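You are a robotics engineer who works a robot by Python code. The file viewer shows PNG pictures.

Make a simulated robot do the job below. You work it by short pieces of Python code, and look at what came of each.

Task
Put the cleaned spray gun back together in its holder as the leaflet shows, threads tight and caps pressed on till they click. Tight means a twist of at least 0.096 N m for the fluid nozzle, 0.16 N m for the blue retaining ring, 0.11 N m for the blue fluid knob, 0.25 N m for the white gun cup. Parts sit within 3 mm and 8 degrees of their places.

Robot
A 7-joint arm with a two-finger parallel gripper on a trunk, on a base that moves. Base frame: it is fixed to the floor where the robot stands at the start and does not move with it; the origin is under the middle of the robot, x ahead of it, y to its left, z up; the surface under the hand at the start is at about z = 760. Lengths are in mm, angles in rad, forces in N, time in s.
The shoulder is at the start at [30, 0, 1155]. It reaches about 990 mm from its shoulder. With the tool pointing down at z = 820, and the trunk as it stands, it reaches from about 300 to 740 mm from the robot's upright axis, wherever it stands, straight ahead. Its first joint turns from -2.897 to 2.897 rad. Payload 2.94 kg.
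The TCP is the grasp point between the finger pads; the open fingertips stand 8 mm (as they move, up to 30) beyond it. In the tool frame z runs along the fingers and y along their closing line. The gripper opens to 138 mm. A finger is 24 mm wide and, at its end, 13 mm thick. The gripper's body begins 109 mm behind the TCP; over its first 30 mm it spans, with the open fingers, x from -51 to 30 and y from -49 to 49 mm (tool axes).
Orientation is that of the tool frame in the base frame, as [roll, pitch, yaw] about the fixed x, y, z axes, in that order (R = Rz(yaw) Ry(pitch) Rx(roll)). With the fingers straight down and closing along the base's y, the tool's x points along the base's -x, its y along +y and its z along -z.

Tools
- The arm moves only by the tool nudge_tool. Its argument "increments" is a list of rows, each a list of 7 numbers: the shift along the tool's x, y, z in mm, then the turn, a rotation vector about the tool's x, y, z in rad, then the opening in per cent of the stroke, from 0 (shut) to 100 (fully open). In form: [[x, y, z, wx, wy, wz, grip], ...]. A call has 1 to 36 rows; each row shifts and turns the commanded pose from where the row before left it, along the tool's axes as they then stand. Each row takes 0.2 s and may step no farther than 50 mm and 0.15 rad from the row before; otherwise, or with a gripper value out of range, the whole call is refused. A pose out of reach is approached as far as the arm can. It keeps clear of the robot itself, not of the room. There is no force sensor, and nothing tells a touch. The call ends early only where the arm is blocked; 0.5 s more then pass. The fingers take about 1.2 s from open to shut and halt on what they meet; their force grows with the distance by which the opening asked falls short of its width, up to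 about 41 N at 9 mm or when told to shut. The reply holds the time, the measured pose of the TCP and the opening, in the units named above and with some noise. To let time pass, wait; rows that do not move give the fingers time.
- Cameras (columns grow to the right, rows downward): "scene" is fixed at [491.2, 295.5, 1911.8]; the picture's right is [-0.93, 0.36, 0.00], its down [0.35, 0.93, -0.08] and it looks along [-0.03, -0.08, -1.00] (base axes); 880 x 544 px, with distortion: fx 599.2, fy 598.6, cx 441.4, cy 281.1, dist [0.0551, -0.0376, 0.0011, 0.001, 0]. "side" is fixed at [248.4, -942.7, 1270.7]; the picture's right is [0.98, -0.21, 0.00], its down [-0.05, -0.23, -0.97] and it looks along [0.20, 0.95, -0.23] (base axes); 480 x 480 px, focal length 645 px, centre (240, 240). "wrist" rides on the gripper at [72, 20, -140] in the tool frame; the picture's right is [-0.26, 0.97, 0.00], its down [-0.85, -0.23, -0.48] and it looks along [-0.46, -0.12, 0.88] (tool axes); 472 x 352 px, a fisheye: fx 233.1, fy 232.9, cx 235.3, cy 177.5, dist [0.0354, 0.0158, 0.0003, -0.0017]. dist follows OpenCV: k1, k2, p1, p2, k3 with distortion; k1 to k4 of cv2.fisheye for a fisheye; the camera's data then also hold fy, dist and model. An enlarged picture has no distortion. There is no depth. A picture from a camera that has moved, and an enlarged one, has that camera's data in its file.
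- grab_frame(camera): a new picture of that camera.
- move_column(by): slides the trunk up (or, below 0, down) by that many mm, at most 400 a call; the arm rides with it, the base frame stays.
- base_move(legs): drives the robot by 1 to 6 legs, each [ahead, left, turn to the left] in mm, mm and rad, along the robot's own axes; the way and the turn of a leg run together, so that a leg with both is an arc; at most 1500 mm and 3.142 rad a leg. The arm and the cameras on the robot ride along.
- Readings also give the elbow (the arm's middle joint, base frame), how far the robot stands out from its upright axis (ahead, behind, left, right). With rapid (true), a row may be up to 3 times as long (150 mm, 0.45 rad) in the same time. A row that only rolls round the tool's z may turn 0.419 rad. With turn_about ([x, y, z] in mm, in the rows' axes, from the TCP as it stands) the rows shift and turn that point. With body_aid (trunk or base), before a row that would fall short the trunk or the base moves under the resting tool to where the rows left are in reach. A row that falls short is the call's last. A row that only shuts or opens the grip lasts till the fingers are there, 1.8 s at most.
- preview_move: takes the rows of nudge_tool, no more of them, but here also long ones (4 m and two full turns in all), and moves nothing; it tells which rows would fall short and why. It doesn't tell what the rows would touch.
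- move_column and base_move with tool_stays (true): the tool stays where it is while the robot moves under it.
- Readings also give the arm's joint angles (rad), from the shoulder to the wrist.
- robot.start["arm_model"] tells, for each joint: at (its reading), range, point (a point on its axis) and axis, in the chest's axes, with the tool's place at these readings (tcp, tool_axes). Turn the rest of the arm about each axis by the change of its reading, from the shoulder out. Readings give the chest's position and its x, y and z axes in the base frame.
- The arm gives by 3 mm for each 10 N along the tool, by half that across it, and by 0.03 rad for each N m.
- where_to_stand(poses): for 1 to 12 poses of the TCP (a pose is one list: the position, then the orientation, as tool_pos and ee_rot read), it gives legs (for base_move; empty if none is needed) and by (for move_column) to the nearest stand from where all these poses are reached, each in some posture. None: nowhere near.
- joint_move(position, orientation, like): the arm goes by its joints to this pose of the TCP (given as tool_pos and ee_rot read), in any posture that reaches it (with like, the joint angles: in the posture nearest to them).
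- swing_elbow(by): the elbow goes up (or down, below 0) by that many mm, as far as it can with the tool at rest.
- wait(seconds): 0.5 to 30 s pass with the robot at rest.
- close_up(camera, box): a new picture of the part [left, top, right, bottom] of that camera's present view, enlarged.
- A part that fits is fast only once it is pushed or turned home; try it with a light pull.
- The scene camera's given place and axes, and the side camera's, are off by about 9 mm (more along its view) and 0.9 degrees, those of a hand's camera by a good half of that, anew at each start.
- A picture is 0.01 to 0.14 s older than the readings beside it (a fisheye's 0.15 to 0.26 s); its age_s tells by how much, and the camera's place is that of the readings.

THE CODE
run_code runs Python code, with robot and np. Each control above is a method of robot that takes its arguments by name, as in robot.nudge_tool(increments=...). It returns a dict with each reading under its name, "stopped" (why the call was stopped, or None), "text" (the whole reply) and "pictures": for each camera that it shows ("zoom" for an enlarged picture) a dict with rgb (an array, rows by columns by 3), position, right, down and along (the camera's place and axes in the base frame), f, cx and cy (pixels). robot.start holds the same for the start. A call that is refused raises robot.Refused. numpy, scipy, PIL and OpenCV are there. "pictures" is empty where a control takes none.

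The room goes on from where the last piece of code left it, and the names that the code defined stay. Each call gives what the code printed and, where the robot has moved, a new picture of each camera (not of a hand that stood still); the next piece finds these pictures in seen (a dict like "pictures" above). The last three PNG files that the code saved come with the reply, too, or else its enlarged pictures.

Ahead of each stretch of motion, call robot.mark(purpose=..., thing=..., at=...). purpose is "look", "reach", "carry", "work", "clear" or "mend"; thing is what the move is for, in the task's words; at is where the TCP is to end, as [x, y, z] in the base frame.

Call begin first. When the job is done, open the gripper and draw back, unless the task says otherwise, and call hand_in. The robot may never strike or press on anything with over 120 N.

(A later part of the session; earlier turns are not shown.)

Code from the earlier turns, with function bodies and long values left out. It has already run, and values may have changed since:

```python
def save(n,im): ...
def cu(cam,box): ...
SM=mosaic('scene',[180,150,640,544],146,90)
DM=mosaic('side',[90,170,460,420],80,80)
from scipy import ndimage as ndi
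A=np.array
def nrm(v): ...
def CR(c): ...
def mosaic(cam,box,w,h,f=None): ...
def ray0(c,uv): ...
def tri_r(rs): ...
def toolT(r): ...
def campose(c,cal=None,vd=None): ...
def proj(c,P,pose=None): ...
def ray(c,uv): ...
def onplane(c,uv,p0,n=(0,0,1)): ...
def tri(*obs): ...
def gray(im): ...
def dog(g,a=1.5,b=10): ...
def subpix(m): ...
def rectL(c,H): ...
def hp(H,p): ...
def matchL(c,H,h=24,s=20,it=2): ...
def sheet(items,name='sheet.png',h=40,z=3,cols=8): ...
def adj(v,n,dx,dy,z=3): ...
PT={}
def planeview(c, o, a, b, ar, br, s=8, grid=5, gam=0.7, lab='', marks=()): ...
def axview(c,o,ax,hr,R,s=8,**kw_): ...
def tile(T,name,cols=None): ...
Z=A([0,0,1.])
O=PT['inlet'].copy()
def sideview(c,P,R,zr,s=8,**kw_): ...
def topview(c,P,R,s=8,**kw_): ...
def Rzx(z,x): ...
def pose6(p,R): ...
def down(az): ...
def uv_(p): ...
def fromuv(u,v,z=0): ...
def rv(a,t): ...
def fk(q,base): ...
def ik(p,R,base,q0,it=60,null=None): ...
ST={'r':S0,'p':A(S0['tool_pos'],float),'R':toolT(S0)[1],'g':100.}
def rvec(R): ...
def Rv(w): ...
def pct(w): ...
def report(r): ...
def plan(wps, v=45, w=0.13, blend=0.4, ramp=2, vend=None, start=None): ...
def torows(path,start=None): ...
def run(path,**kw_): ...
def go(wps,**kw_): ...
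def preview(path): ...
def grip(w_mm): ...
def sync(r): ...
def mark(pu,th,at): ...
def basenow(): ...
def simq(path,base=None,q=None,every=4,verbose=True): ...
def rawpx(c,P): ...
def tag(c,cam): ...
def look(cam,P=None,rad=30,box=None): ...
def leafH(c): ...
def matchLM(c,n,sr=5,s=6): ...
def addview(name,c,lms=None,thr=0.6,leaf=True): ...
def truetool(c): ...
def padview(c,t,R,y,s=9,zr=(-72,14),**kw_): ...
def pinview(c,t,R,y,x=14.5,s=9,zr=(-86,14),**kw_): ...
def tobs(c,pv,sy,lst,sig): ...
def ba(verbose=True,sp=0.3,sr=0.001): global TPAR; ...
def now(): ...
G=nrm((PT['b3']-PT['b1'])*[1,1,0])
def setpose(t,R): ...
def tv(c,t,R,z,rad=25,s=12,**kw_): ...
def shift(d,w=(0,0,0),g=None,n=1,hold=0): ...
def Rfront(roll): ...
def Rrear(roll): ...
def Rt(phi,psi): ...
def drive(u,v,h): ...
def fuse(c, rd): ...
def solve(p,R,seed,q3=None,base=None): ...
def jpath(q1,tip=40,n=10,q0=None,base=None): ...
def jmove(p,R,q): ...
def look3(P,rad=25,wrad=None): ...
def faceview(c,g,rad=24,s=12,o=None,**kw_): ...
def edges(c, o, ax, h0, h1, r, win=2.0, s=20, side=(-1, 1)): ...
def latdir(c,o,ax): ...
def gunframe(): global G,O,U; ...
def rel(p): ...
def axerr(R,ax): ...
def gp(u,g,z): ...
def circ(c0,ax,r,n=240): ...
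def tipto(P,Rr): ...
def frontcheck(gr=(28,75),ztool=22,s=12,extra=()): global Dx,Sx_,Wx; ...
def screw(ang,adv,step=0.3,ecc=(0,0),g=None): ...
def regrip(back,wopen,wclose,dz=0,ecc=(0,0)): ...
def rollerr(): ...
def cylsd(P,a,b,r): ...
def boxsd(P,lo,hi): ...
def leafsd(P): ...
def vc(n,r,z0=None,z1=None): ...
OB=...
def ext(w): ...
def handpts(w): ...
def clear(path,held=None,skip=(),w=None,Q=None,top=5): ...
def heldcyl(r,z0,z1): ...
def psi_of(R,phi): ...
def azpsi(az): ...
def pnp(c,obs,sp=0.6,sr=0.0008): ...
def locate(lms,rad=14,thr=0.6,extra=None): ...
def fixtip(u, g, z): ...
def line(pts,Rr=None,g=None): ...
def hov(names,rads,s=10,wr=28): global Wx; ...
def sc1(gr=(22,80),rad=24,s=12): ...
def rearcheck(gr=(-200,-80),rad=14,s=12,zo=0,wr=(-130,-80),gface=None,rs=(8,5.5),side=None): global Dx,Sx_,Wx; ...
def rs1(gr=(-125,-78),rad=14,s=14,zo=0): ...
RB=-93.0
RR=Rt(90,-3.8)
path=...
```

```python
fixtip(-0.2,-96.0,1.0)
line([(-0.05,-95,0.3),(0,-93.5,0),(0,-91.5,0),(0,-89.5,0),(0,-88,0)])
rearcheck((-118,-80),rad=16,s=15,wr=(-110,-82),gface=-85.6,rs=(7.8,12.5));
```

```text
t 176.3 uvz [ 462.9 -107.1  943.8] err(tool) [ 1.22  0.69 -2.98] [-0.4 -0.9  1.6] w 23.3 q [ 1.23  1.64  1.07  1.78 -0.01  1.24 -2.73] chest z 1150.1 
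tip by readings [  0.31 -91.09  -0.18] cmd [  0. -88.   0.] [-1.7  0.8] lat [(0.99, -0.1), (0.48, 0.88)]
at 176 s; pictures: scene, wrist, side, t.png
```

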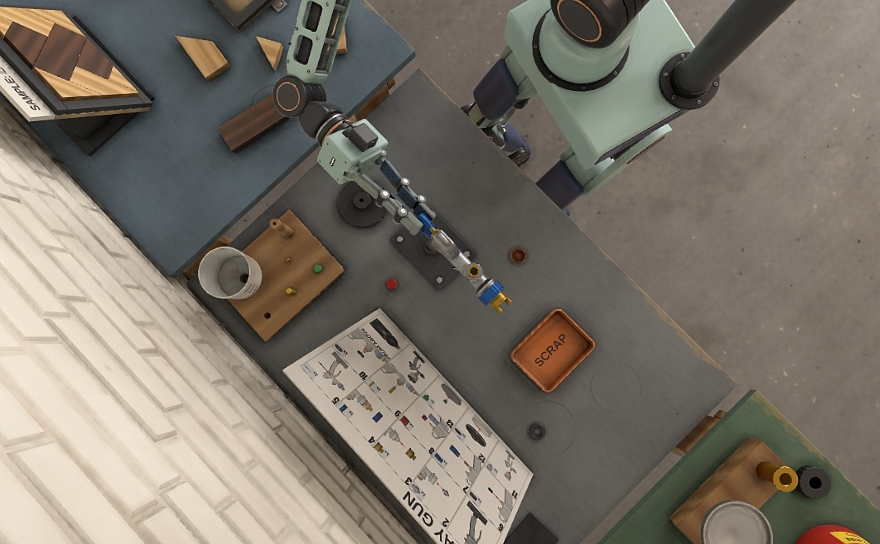

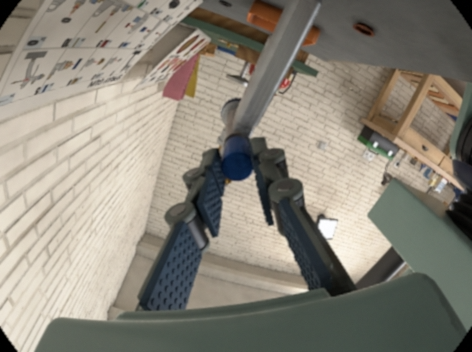

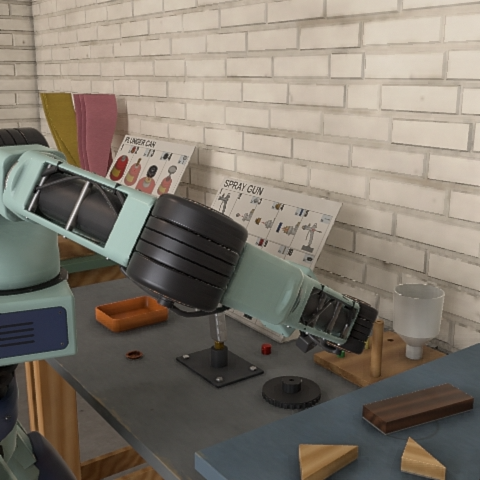

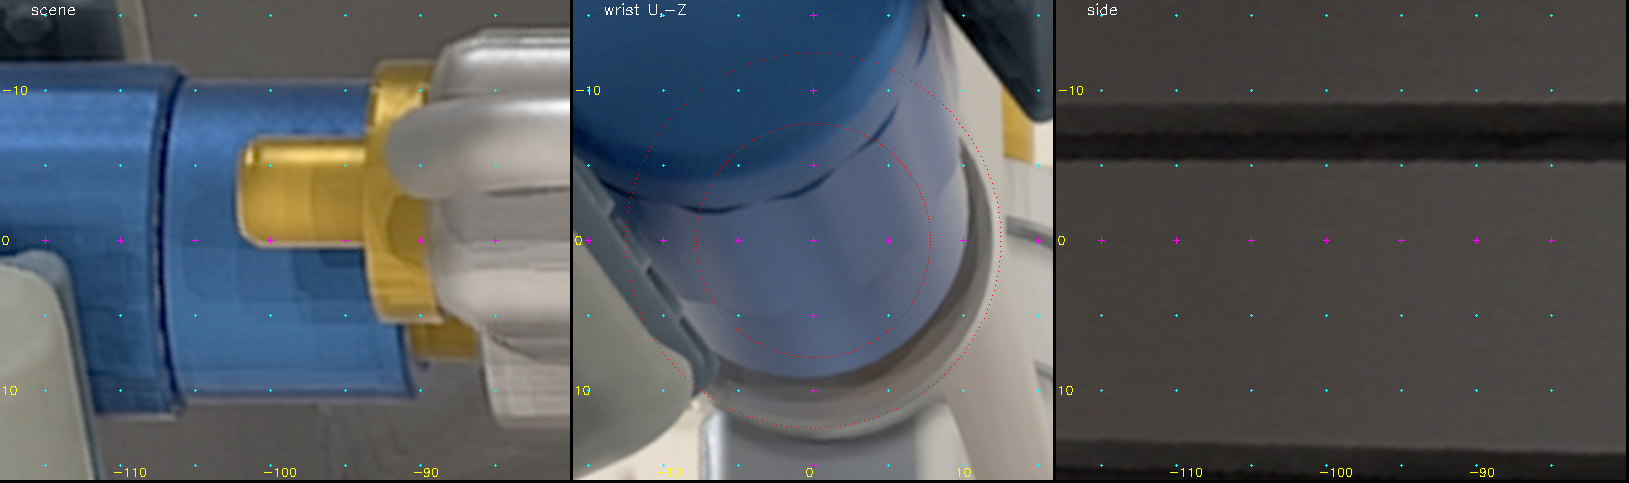

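```python
mark('work','blue fluid knob',tipto(gp(0,-86,0),RR))
screw(6.3,0.7,step=0.33);print(uv_(ST['r']['elbow']))
tile([rs1((-130,-80),16,15)],'t.png')
```

```text
t 180.9 uvz [ 463.  -106.6  944. ] err(tool) [ 1.13  0.46 -3.18] [ 1.6 -0.9  2.8] w 23.3 q [ 0.27  1.13 -0.16  1.78  1.03  1.82  2.62] chest z 1151.0 
[ 394.8 -275.4 1273.7]
at 181 s; pictures: scene, wrist, side, t.png
```

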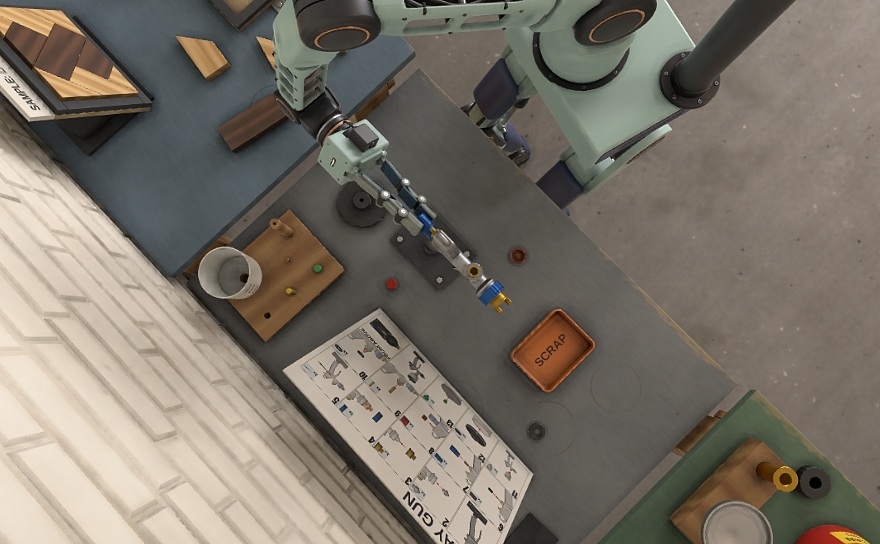

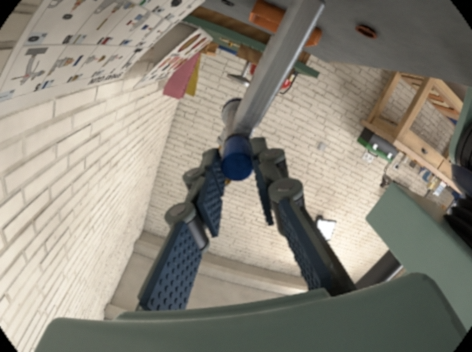

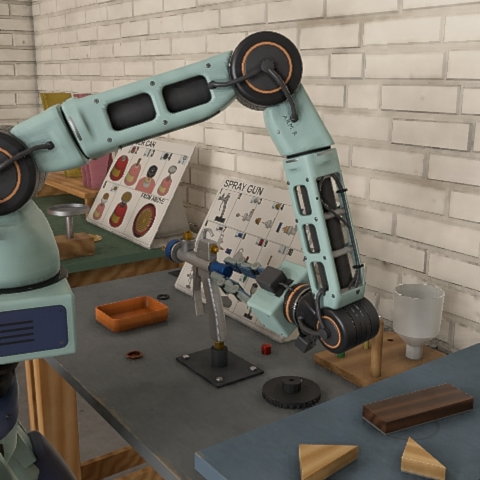

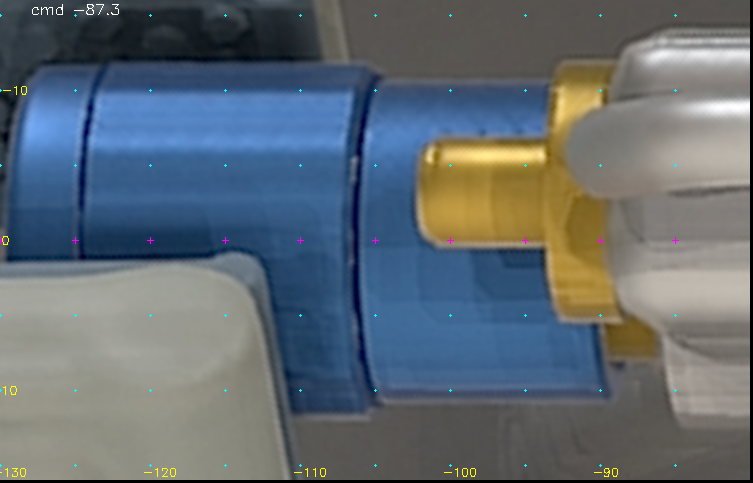

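```python
regrip(2*np.pi,33,17,dz=-1.0)
screw(2*np.pi,1.0,step=0.36)
a=rs1((-130,-80),16,15);tile([a],'t.png')
```

```text
t 181.4 uvz [ 463.5 -105.1  944.2] err(tool) [ 1.29 -0.09 -1.67] [ 3.8 -1.5  0.8] w 33.5 q [ 0.27  1.14 -0.16  1.78  1.03  1.81  2.62] chest z 1150.9 
t 185.3 uvz [ 462.6 -106.7  944. ] err(tool) [ 0.92  0.75 -2.25] [-1.6 -0.3 -0.2] w 33.1 q [ 1.27  1.72  1.13  1.78 -0.12  1.25 -2.62] chest z 1152.8 
t 186.0 uvz [ 462.3 -106.6  943.7] err(tool) [ 0.97  1.18 -2.22] [-3.2  1.5  0.8] w 23.5 q [ 1.27  1.72  1.13  1.78 -0.12  1.25 -2.62] chest z 1152.8 
t 190.3 uvz [ 464.1 -105.5  943.5] err(tool) [ 2.21 -0.15 -2.04] [2.2 0.3 8.8] w 23.5 q [ 0.26  1.14 -0.17  1.78  1.04  1.82  2.62] chest z 1152.8
at 190 s; pictures: scene, wrist, side, t.png
```

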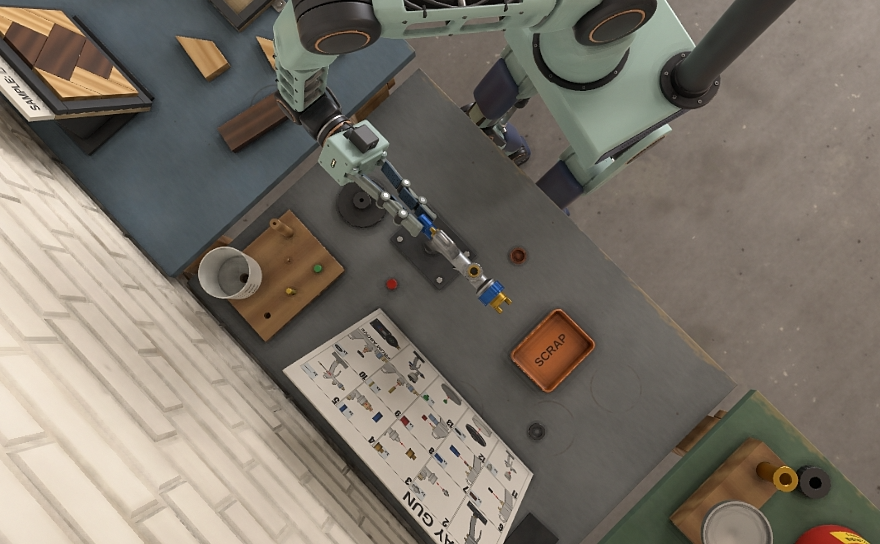

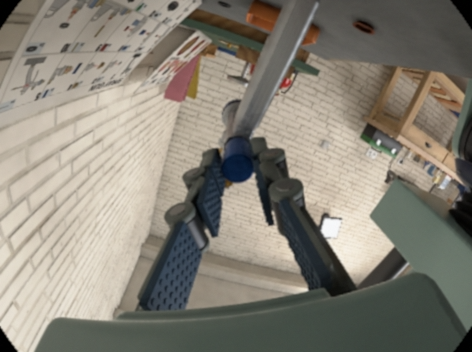

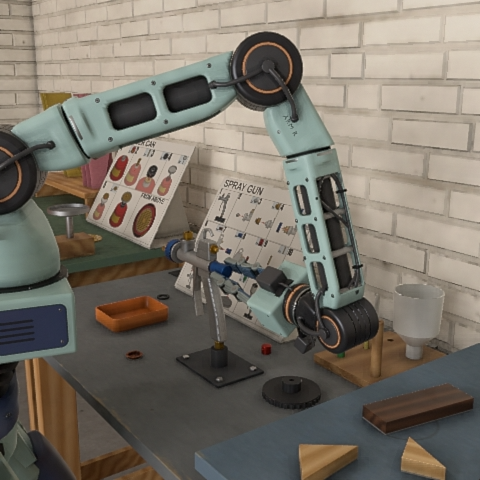

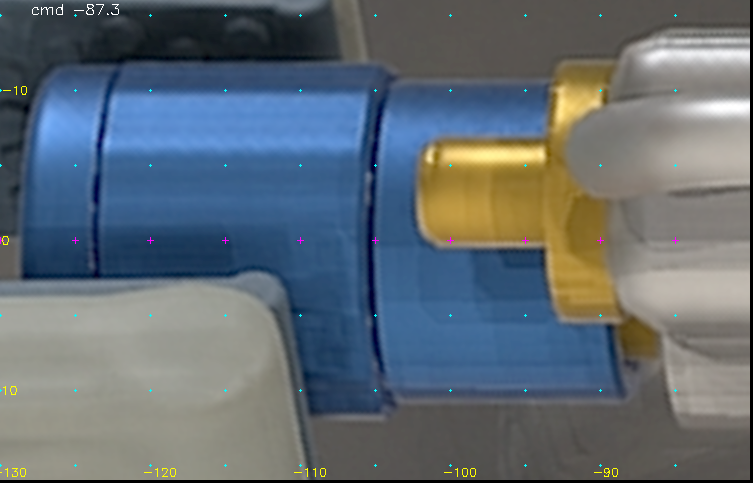

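```python
regrip(2*np.pi,33,17,dz=0.3)
screw(2*np.pi,1.0,step=0.36)
b=rs1((-130,-80),16,15);tile([b],'t.png')
```

```text
t 190.9 uvz [ 464.2 -105.3  943.6] err(tool) [ 2.18 -0.28 -1.86] [-3.6 -3.3  8.8] w 32.5 q [ 0.26  1.14 -0.17  1.78  1.03  1.82  2.63] chest z 1152.8 
t 194.9 uvz [ 463.2 -104.2  943.9] err(tool) [ 1.31  0.39 -1.05] [-6.2  1.5  1.8] w 32.5 q [ 1.26  1.7   1.13  1.78 -0.1   1.24 -2.63] chest z 1152.5 
t 195.6 uvz [ 465.6 -104.1  942.8] err(tool) [ 3.64 -0.89 -1.  ] [-2.8  0.3  2.8] w 23.3 q [ 1.26  1.7   1.12  1.78 -0.1   1.24 -2.63] chest z 1152.4 
t 199.9 uvz [ 462.6 -103.6  943.7] err(tool) [ 1.1   1.   -1.46] [-1.2 -1.5 11.8] w 23.3 q [ 0.25  1.14 -0.17  1.78  1.04  1.82  2.63] chest z 1152.4
at 200 s; pictures: scene, wrist, side, t.png
```

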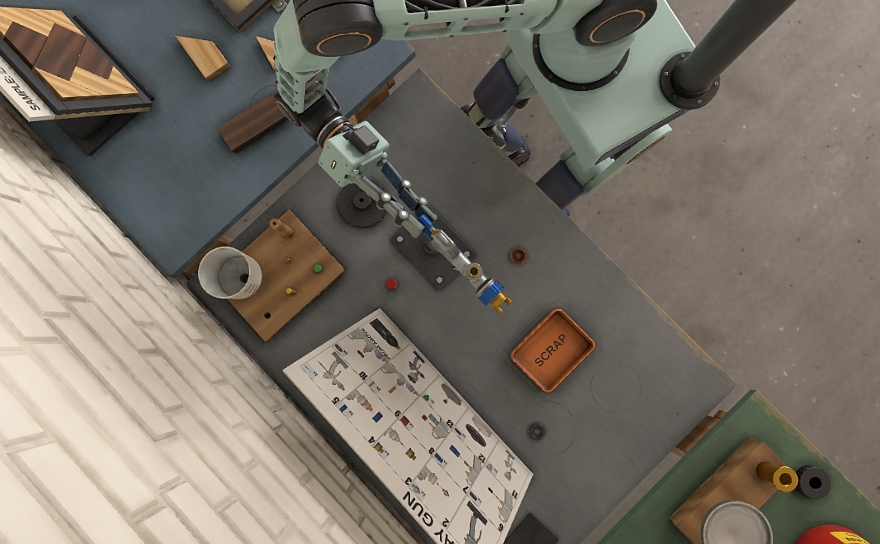

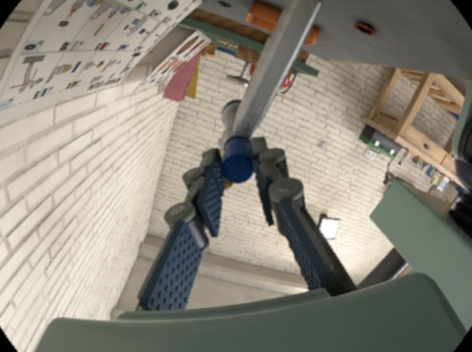

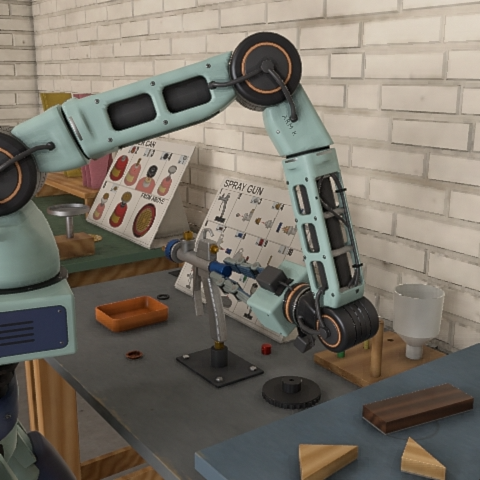

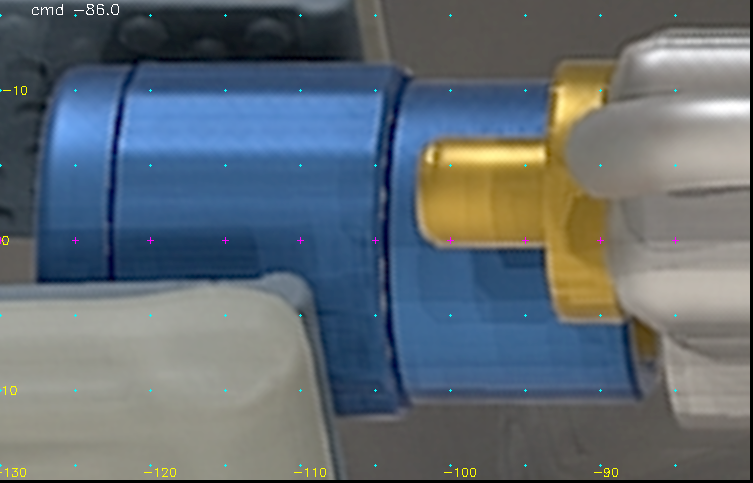

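```python
screw(0.33,0.05,step=0.17)
c_=rs1((-130,-80),16,15);tile([c_],'t.png')
```

```text
t 201.0 uvz [ 462.8 -104.2  943.6] err(tool) [ 1.54  0.37 -2.17] [-3.1  2.8  7.8] w 23.3 q [ 0.21  1.14 -0.22  1.78  1.06  1.85  2.93] chest z 1152.4
at 201 s; pictures: scene, wrist, side, t.png
```

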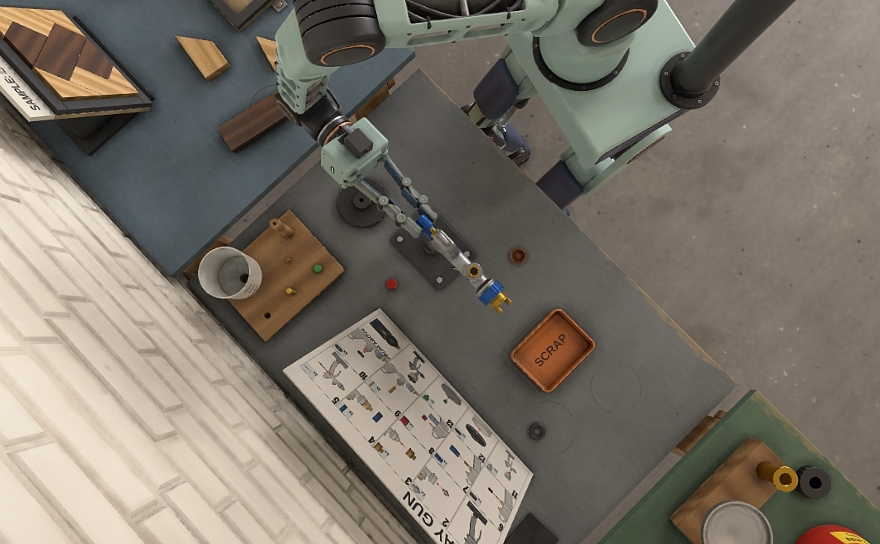

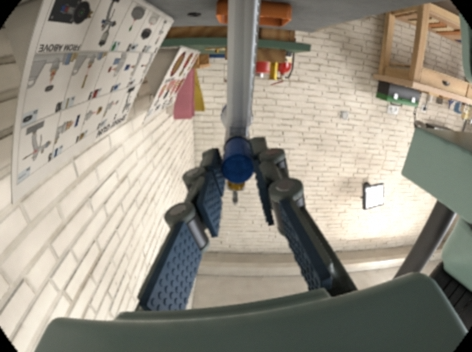

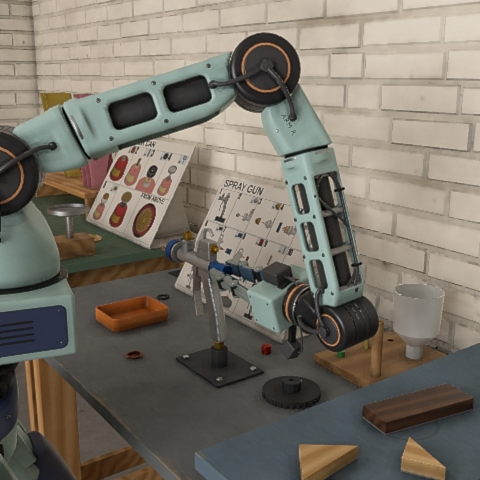

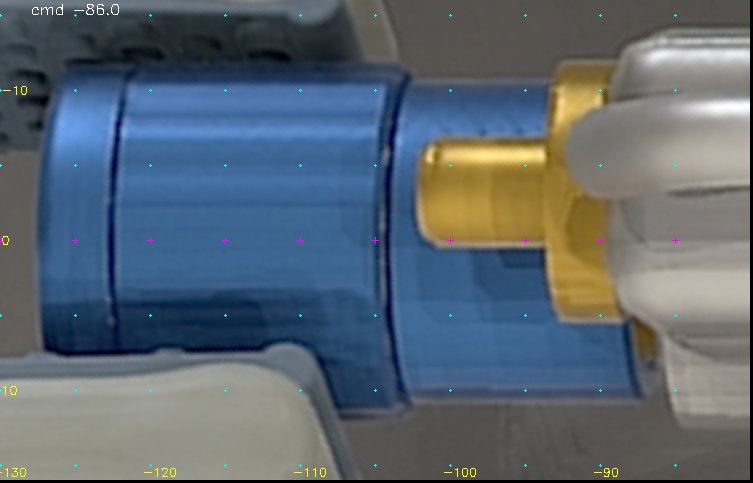

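```python
def knobpos():
    c=look('scene',A([gp(0,-130,0),gp(0,-85,0)]),18);im=axview(c,O,G,(-109,-100),6,s=40,grid=0).astype(float)[80:240].mean((0,2));i=np.argmin(ndi.gaussian_filter1d(im,6))
    w_=np.maximum(0,np.median(im)-8-im[i-30:i+31]);return -109+(i-30+(w_*np.arange(61)).sum()/w_.sum())/40,axview(c,O,G,(-130,-80),16,s=9)
k0,im=knobpos();ims=[im];print(k0)
regrip(2*np.pi+0.2,33,12,dz=0)
for a in (2.1,2.1,2.1):
    screw(a,a*0.16,step=0.33)
    k1,im=knobpos();ims.append(im);print('advance',round(k1-k0,3),'of',round(a/2/np.pi,3))
    if k1-k0<0.7*a/2/np.pi or rollerr()<-6: break
    k0=k1
tile(ims,'t.png')
```

```text
-104.38205735179484
t 201.7 uvz [ 464.7 -101.9  942.9] err(tool) [ 2.79 -1.21  0.18] [ 1.8 -2.9  3.8] w 33.0 q [ 0.21  1.14 -0.22  1.78  1.06  1.86  2.93] chest z 1152.4 
t 205.5 uvz [ 464.3 -102.3  943.3] err(tool) [ 2.44 -0.49 -0.2 ] [-4.7 -3.7 -1.2] w 33.0 q [ 1.24  1.66  1.08  1.78 -0.04  1.24 -2.56] chest z 1152.4 
t 206.3 uvz [ 462.1 -102.7  943.9] err(tool) [ 0.81  1.18 -0.65] [-2.9 -3.2  2.8] w 22.9 q [ 1.24  1.66  1.08  1.78 -0.04  1.24 -2.56] chest z 1152.4 
t 208.3 uvz [ 460.9 -103.1  944.9] err(tool) [ 1.78 -0.31 -1.36] [-3.7  5.1  0.4] w 22.9 q [ 0.91  1.28  0.62  1.79  0.52  1.36 -0.98] chest z 1151.7 
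advance 0.472 of 0.334
t 210.2 uvz [ 463.8 -101.2  945.7] err(tool) [1.02 0.68 0.22] [ 5.2  7.  -4.1] w 22.9 q [0.53 1.13 0.17 1.79 0.86 1.61 0.81] chest z 1151.7 
advance 0.318 of 0.334
t 212.1 uvz [ 463.5 -101.3  943.9] err(tool) [ 1.53 -0.14 -0.22] [-2.8  0.2 -0. ] w 23.7 q [ 0.27  1.13 -0.15  1.78  1.03  1.8   2.77] chest z 1152.0 
advance 0.223 of 0.334
at 212 s; pictures: scene, wrist, side, t.png
```

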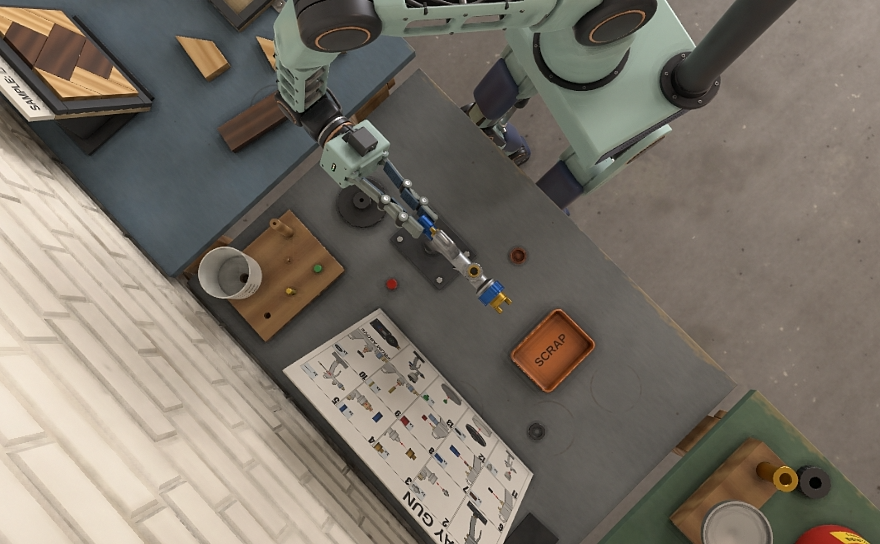

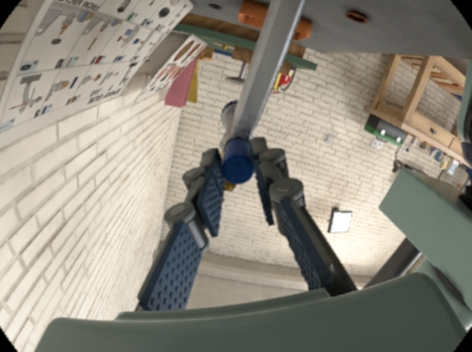

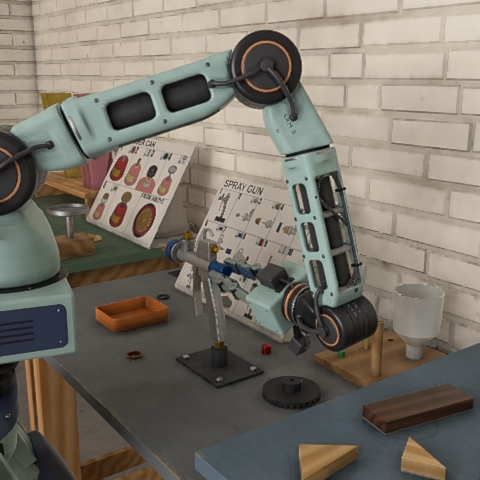

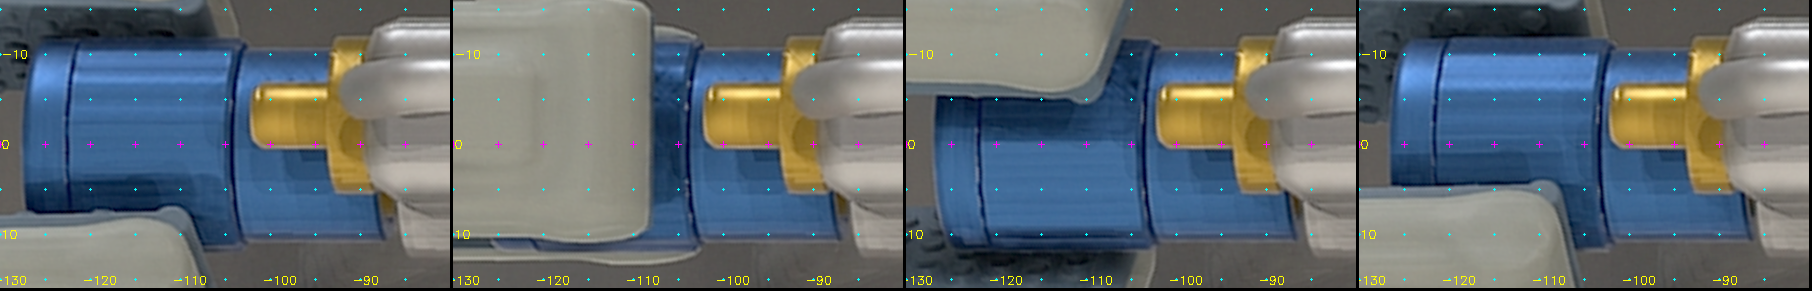

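```python
a=rs1((-130,-80),16,15);screw(0.21,0,step=0.11);b=rs1((-130,-80),16,15);tile([a,b],'t.png')
```

```text
t 213.1 uvz [ 463.1 -101.4  943.8] err(tool) [ 1.43  0.04 -0.34] [-2.   2.4 -4. ] w 23.1 q [ 0.24  1.14 -0.18  1.78  1.04  1.82  2.96] chest z 1152.1
at 213 s; pictures: scene, wrist, side, t.png
```

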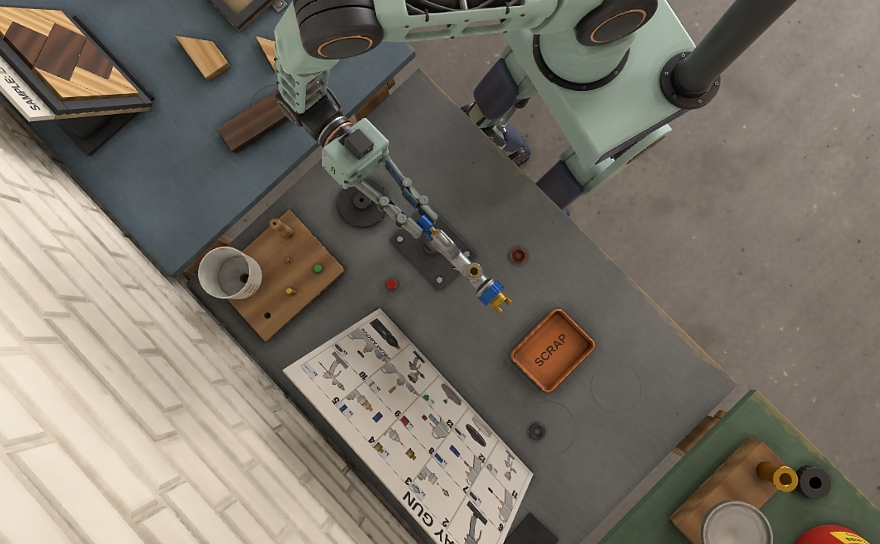

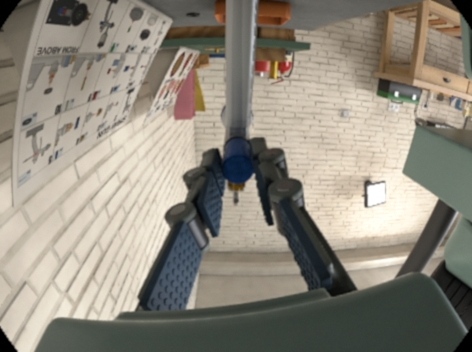

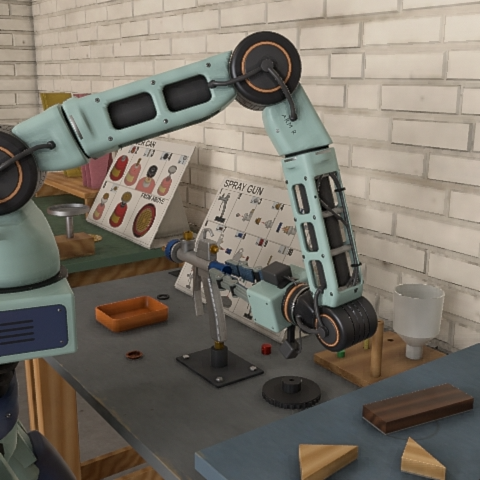

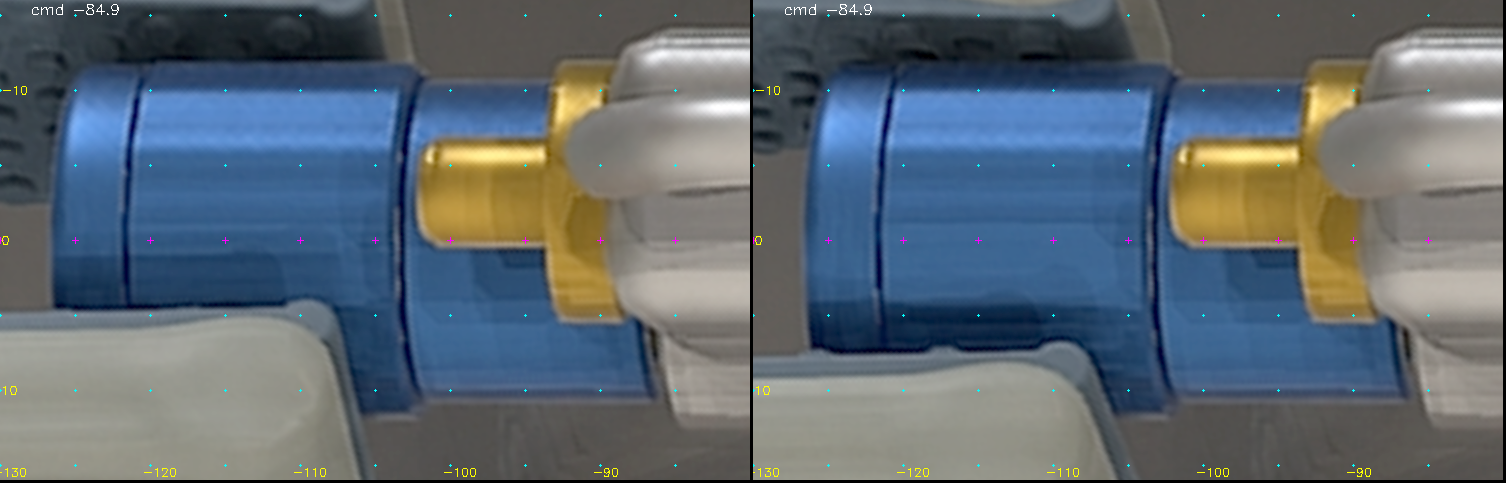

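```python
OB['needle']=lambda P:cylsd(P,gp(0,-125,0),gp(0,-86,0),12)
psi=psi_of(ST['R'],90)[2];print(psi)
prd=PT['red']+Z*(29.8-10)
st=(ST['p'],ST['R'],pct(36))
path=plan([(gp(0,-182,0),Rt(90,psi-0.5),None,18),(fromuv(555,-150,935),Rt(50,1.2)),(prd+Z*70-G*12,Rt(6,0.15),pct(33)),(prd+Z*32,Rt(0,0),None,20),(prd+Z*20,Rt(0,0),None,6)],w=0.145,start=st)
Q=simq(path);clear(path[3:],Q=Q[3:],top=7)
if 'every row' in preview(path)['text']:
    mark('clear','blue fluid knob',gp(0,-182,0));grip(36);mark('reach','red cap',prd);run(path)
```

```text
2.856814692820414
0 [ 462.7 -105.6  945.2] [ 0.25  1.13 -0.18  1.78  1.04  1.83  2.92] elbow [ 395.3 -272.2 1273.8] 
4 [ 468.9 -147.4  944.5] [ 0.35  1.14 -0.13  1.67  0.94  1.83  2.51] elbow [ 378.7 -300.  1272.2] 
8 [ 506.8 -149.7  940.3] [ 0.29  1.02 -0.1   1.6   0.86  1.65  2.19] elbow [ 375.9 -272.8 1312.6] 
12 [ 541.9 -146.1  932.6] [ 0.21  0.88 -0.07  1.64  0.79  1.39  1.86] elbow [ 365.1 -239.  1356.5] 
16 [ 559.8 -126.3  910.9] [ 0.07  0.77 -0.05  1.7   0.64  1.1   1.61] elbow [ 360.  -191.4 1386.2] 
20 [566.3 -96.  880.1] [-0.17  0.7  -0.06  1.82  0.42  0.78  1.48] elbow [ 355.1 -127.  1405.5] 
24 [569.3 -70.4 829.4] [-0.42  0.76 -0.13  1.87  0.21  0.52  1.48] elbow [ 367.6  -62.4 1389. ] 
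27 [569.3 -69.4 815.3] [-0.43  0.79 -0.13  1.87  0.2   0.49  1.48] elbow [ 374.7  -59.  1380. ] 
clearance [((11.9, 24), 'red'), ((19.2, 0), 'needle'), ((24.5, 24), 'table'), ((25.0, 24), 'leaflet'), ((27.9, 24), 'plate'), ((39.3, 1), 'blue'), ((40.6, 22), 'handle')] rows 25
28 rows; every row is in reach
t 213.7 uvz [ 464.4 -102.8  943.1] err(tool) [ 2.48 -1.05 -1.79] [-2.1  2.6  5. ] w 36.1 q [ 0.24  1.14 -0.18  1.78  1.04  1.83  2.97] chest z 1152.1 
t 219.6 uvz [569.3 -71.2 814.2] err(tool) [-1.79 -0.01  1.1 ] [2.6 1.  2.3] w 33.0 q [-0.42  0.8  -0.14  1.86  0.21  0.49  1.47] chest z 1152.1
at 220 s; pictures: scene, wrist, side
```

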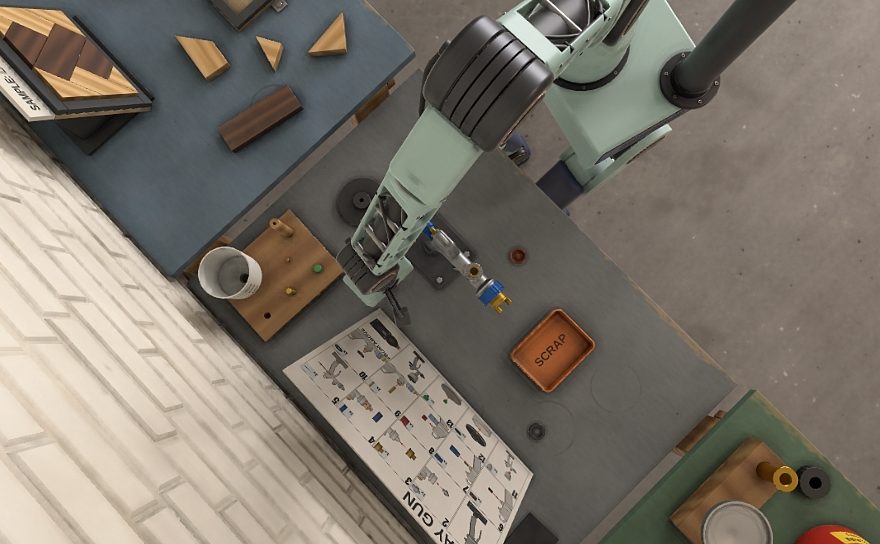

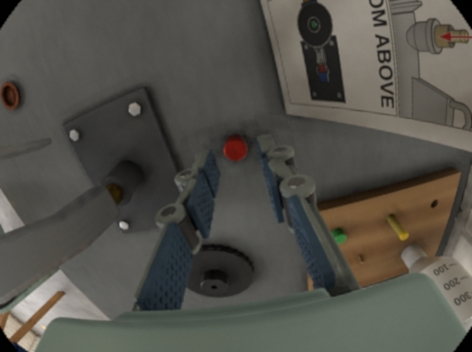

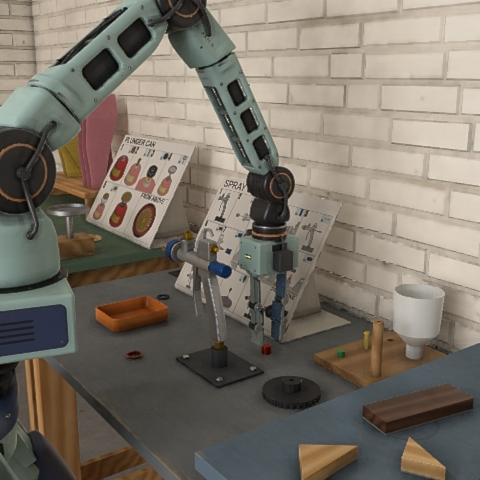

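```python
Wx,t,R=locate(['red','b2','b4'],16,thr=0.5)
zt=(PT['red']-t)@R[:,2];print(zt)
Dx=look('side',PT['red'],35)
tile([tv(Wx,t,R,zt,18,s=12),sideview(Dx,PT['red'],24,(-22,22),s=10),axview(DM,O+Z*32,G,(-110,-70),12,s=14),axview(SM,O+Z*32,G,(-110,-70),12,s=14)],'t.png')
```

```text
['red', 'b4']
vd [ 0.37 -0.41  0.51 -0.02 -0.   -0.06] res [2.2 0.8]
true-cmd [-1.87  0.61  0.7 ] [1.1 1.1 2. ]
39.09836494516861
at 220 s; pictures: none, as the robot has not moved
```

View /workdir/runs/start0/t.png

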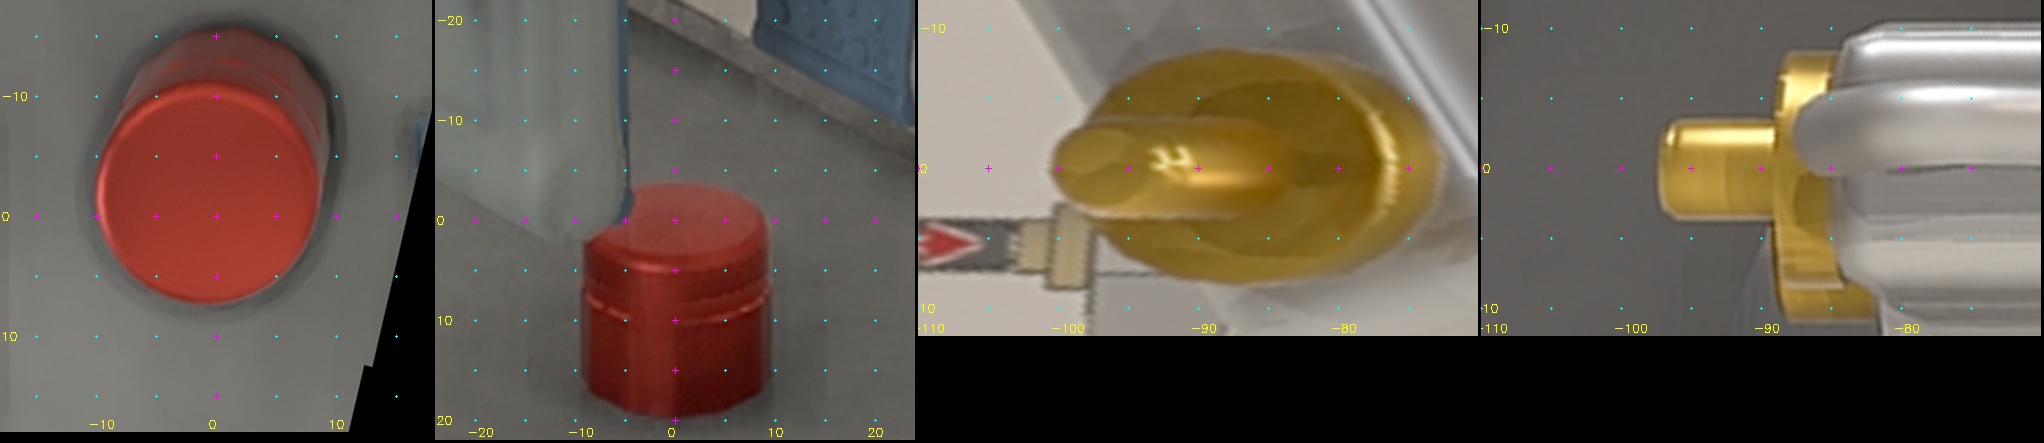

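```python
setpose(t,R)
prd=t+R@A([1.7,-0.7,39.1])+Z*19.3
go([(prd,Rt(0,0),pct(27))],v=7)
grip(0)
Wa=fuse(look('wrist',PT['red'],20),toolT(ST['r']));t,R=Wa['tool'];zt=(PT['red']-t)@R[:,2];print(zt)
tile([tv(Wa,t,R,zt,18,s=12)],'t.png')
setpose(t,R);TIP=A([0,0,zt+15.3]);del OB['red'];held=heldcyl(10,zt,zt+15.3)
RR=Rt(90,0)
path=plan([(ST['p']+Z*75-G*10,Rt(5,0),None,25),(fromuv(545,-135,965),Rt(55,0)),(gp(10,-170,36),Rt(87,0)),(tipto(gp(0,-113,32),RR),RR,None,15),(tipto(gp(0,-101.5,32),RR),RR,None,5)],w=0.145)
Q=simq(path);clear(path[1:],held=held,w=19,Q=Q[1:],top=7,skip=('table',))
if 'every row' in preview(path)['text']: mark('carry','red cap',tipto(gp(0,-88.3,32),RR));run(path)
```

```text
t 221.0 uvz [568.9 -67.9 794.1] err(tool) [ 1.54 -0.24  0.7 ] [3.6 1.  0.3] w 27.2 q [-0.42  0.85 -0.13  1.85  0.22  0.46  1.47] chest z 1152.1 
t 221.7 uvz [568.9 -67.8 794.1] err(tool) [ 1.68 -0.3   0.7 ] [3.6 1.  0.3] w 19.0 q [-0.42  0.85 -0.13  1.85  0.22  0.46  1.47] chest z 1152.1 
18.501429996495112
0 [568.9 -69.5 802.2] [-0.41  0.82 -0.12  1.86  0.22  0.47  1.46] elbow [ 382.3  -62.4 1371.4] 
4 [565.1 -87.4 884. ] [-0.12  0.65  0.05  1.9   0.33  0.64  1.21] elbow [ 340.3 -135.7 1419.2] 
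8 [ 548.9 -124.4  947.2] [0.41 0.75 0.28 1.78 0.61 1.09 0.74] elbow [ 316.9 -262.4 1394.3] 
12 [ 490.8 -136.9  977.1] [0.68 1.   0.35 1.75 0.71 1.48 0.51] elbow [ 301.  -353.9 1320.9] 
16 [ 462.7 -107.8  977.2] [0.72 1.09 0.38 1.83 0.74 1.52 0.41] elbow [ 300.2 -373.5 1289. ] 
18 [ 462.7 -102.8  977.2] [0.72 1.09 0.39 1.84 0.74 1.51 0.41] elbow [ 301.3 -372.4 1289.6] 
clearance [((6.1, 17), 'stud'), ((8.8, 13), 'needle'), ((13.1, 17), 'barrel'), ((13.5, 17), 'hook'), ((14.5, 17), 'head'), ((32.8, 17), 'handle'), ((33.2, 0), 'leaflet')] rows 18
19 rows; every row is in reach
t 225.9 uvz [ 462.  -103.2  977.8] err(tool) [ 0.62 -0.65 -0.42] [ 7.3 -4.5  1.6] w 19.0 q [0.73 1.1  0.4  1.83 0.73 1.5  0.42] chest z 1153.5
at 226 s; pictures: scene, wrist, side, t.png
```

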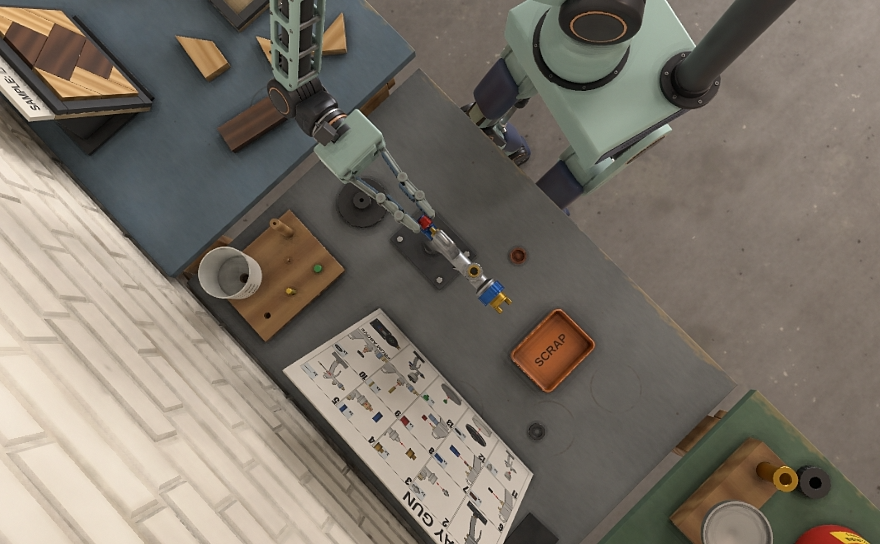

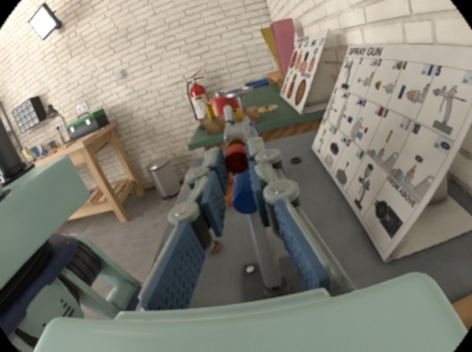

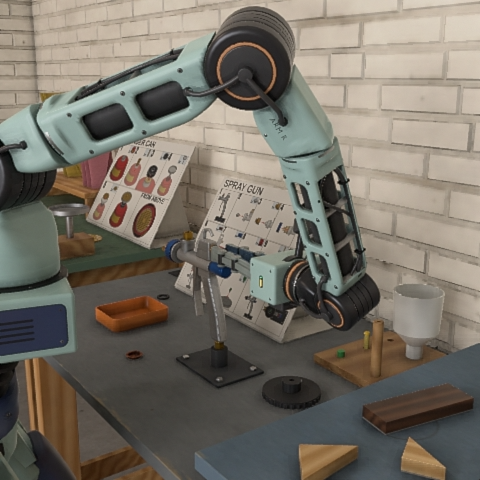

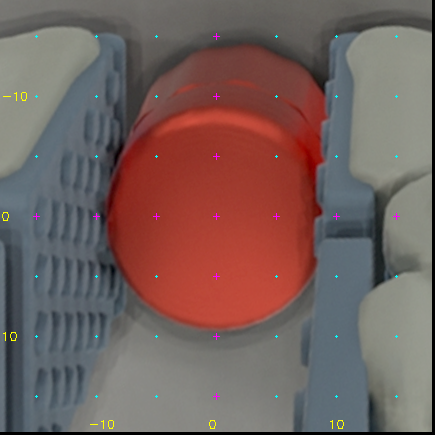

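```python
rearcheck((-122,-80),rad=14,s=14,zo=32,wr=(-115,-85),gface=-88,rs=(8.3,3.5));
```

```text
tip by readings [  -0.69 -100.98   32.3 ] cmd [  -0.  -101.5   32. ] [-6.9 -4.1] lat [(0.99, -0.11), (0.44, 0.9)]
at 226 s; pictures: t.png
```

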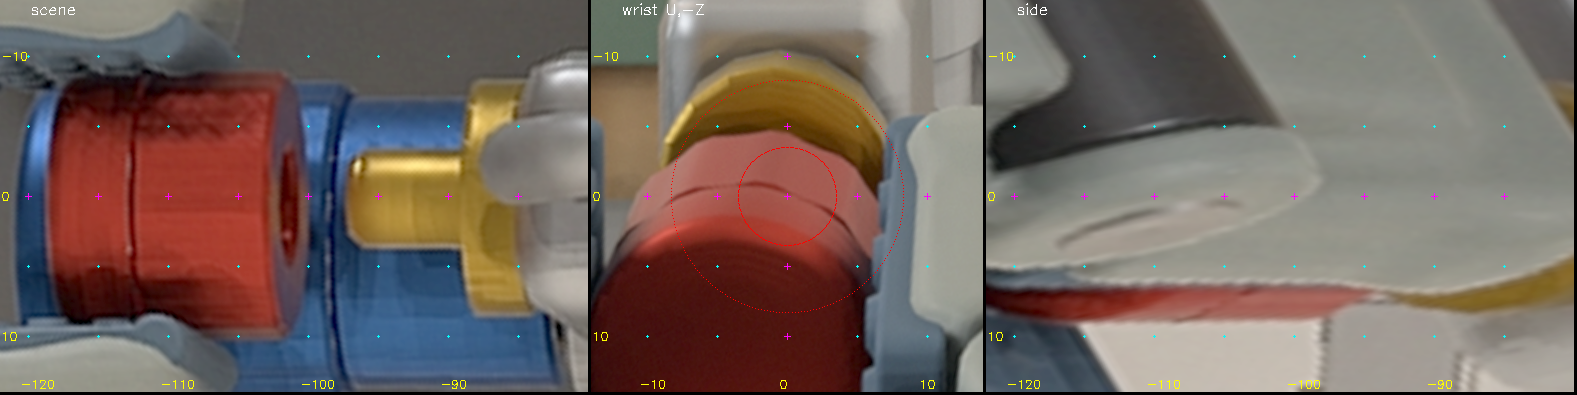

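```python
fixtip(0.5,-101.4,31.3)
line([(0.25,-100,31.7),(0.1,-98,32.05),(0.1,-96,32.05),(0.1,-93.5,32),(0.1,-91,32),(0.1,-89,32),(0.1,-87.3,32)])
rearcheck((-116,-78),rad=14,s=15,zo=32,wr=(-110,-85),gface=-88,rs=(8.3,3.5));
```

```text
t 227.6 uvz [462.5 -90.2 977.3] err(tool) [ 0.12 -0.26 -1.56] [ 7.3 -2.7  0.9] w 19.0 q [0.72 1.09 0.41 1.86 0.74 1.47 0.41] chest z 1153.5 
tip by readings [  0.09 -88.61  32.57] cmd [  0.1 -87.3  32. ] [-6.1 -3.6] lat [(0.99, -0.11), (0.44, 0.9)]
at 228 s; pictures: scene, wrist, side, t.png
```

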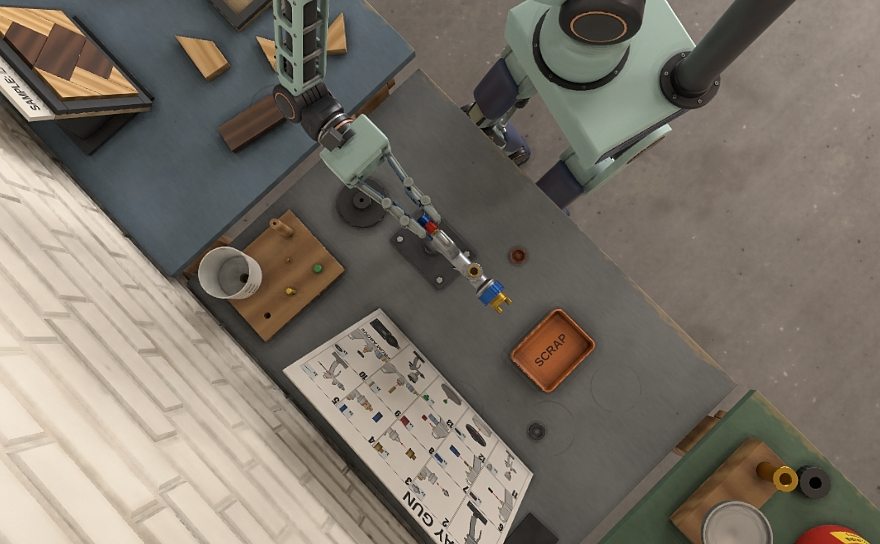

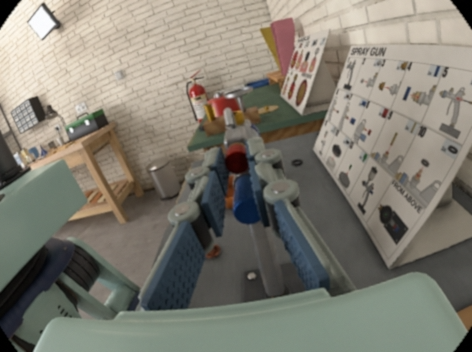

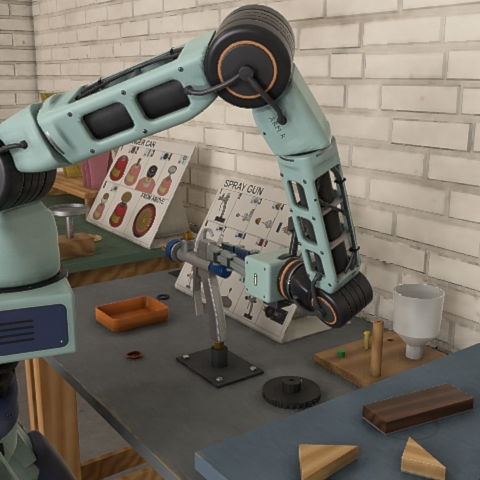

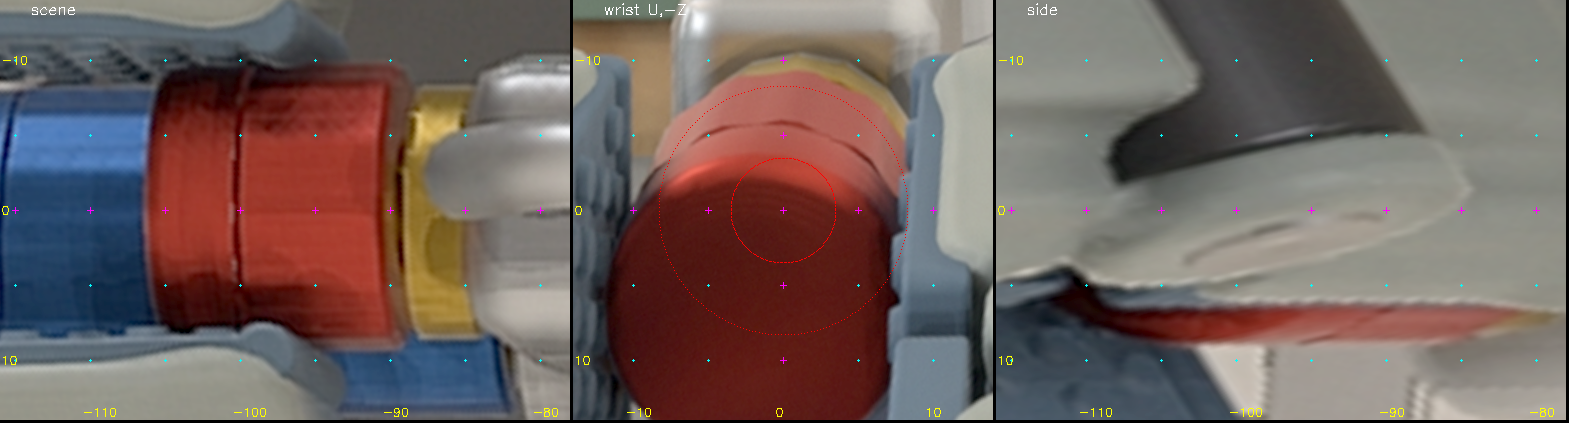

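```python
mark('work','red cap',tipto(gp(0,-88,32),RR))
line([(0.1,-85.7,32),(0.1,-84,32),(0.1,-82.5,32)])
a=rs1((-116,-78),14,15,32);tile([a],'t.png')
```

```text
t 228.6 uvz [463.7 -90.3 977.1] err(tool) [-0.08  0.87 -6.52] [ 8.3 -0.8  0.2] w 19.0 q [0.72 1.09 0.41 1.86 0.74 1.47 0.41] chest z 1152.8
at 229 s; pictures: scene, wrist, side, t.png
```

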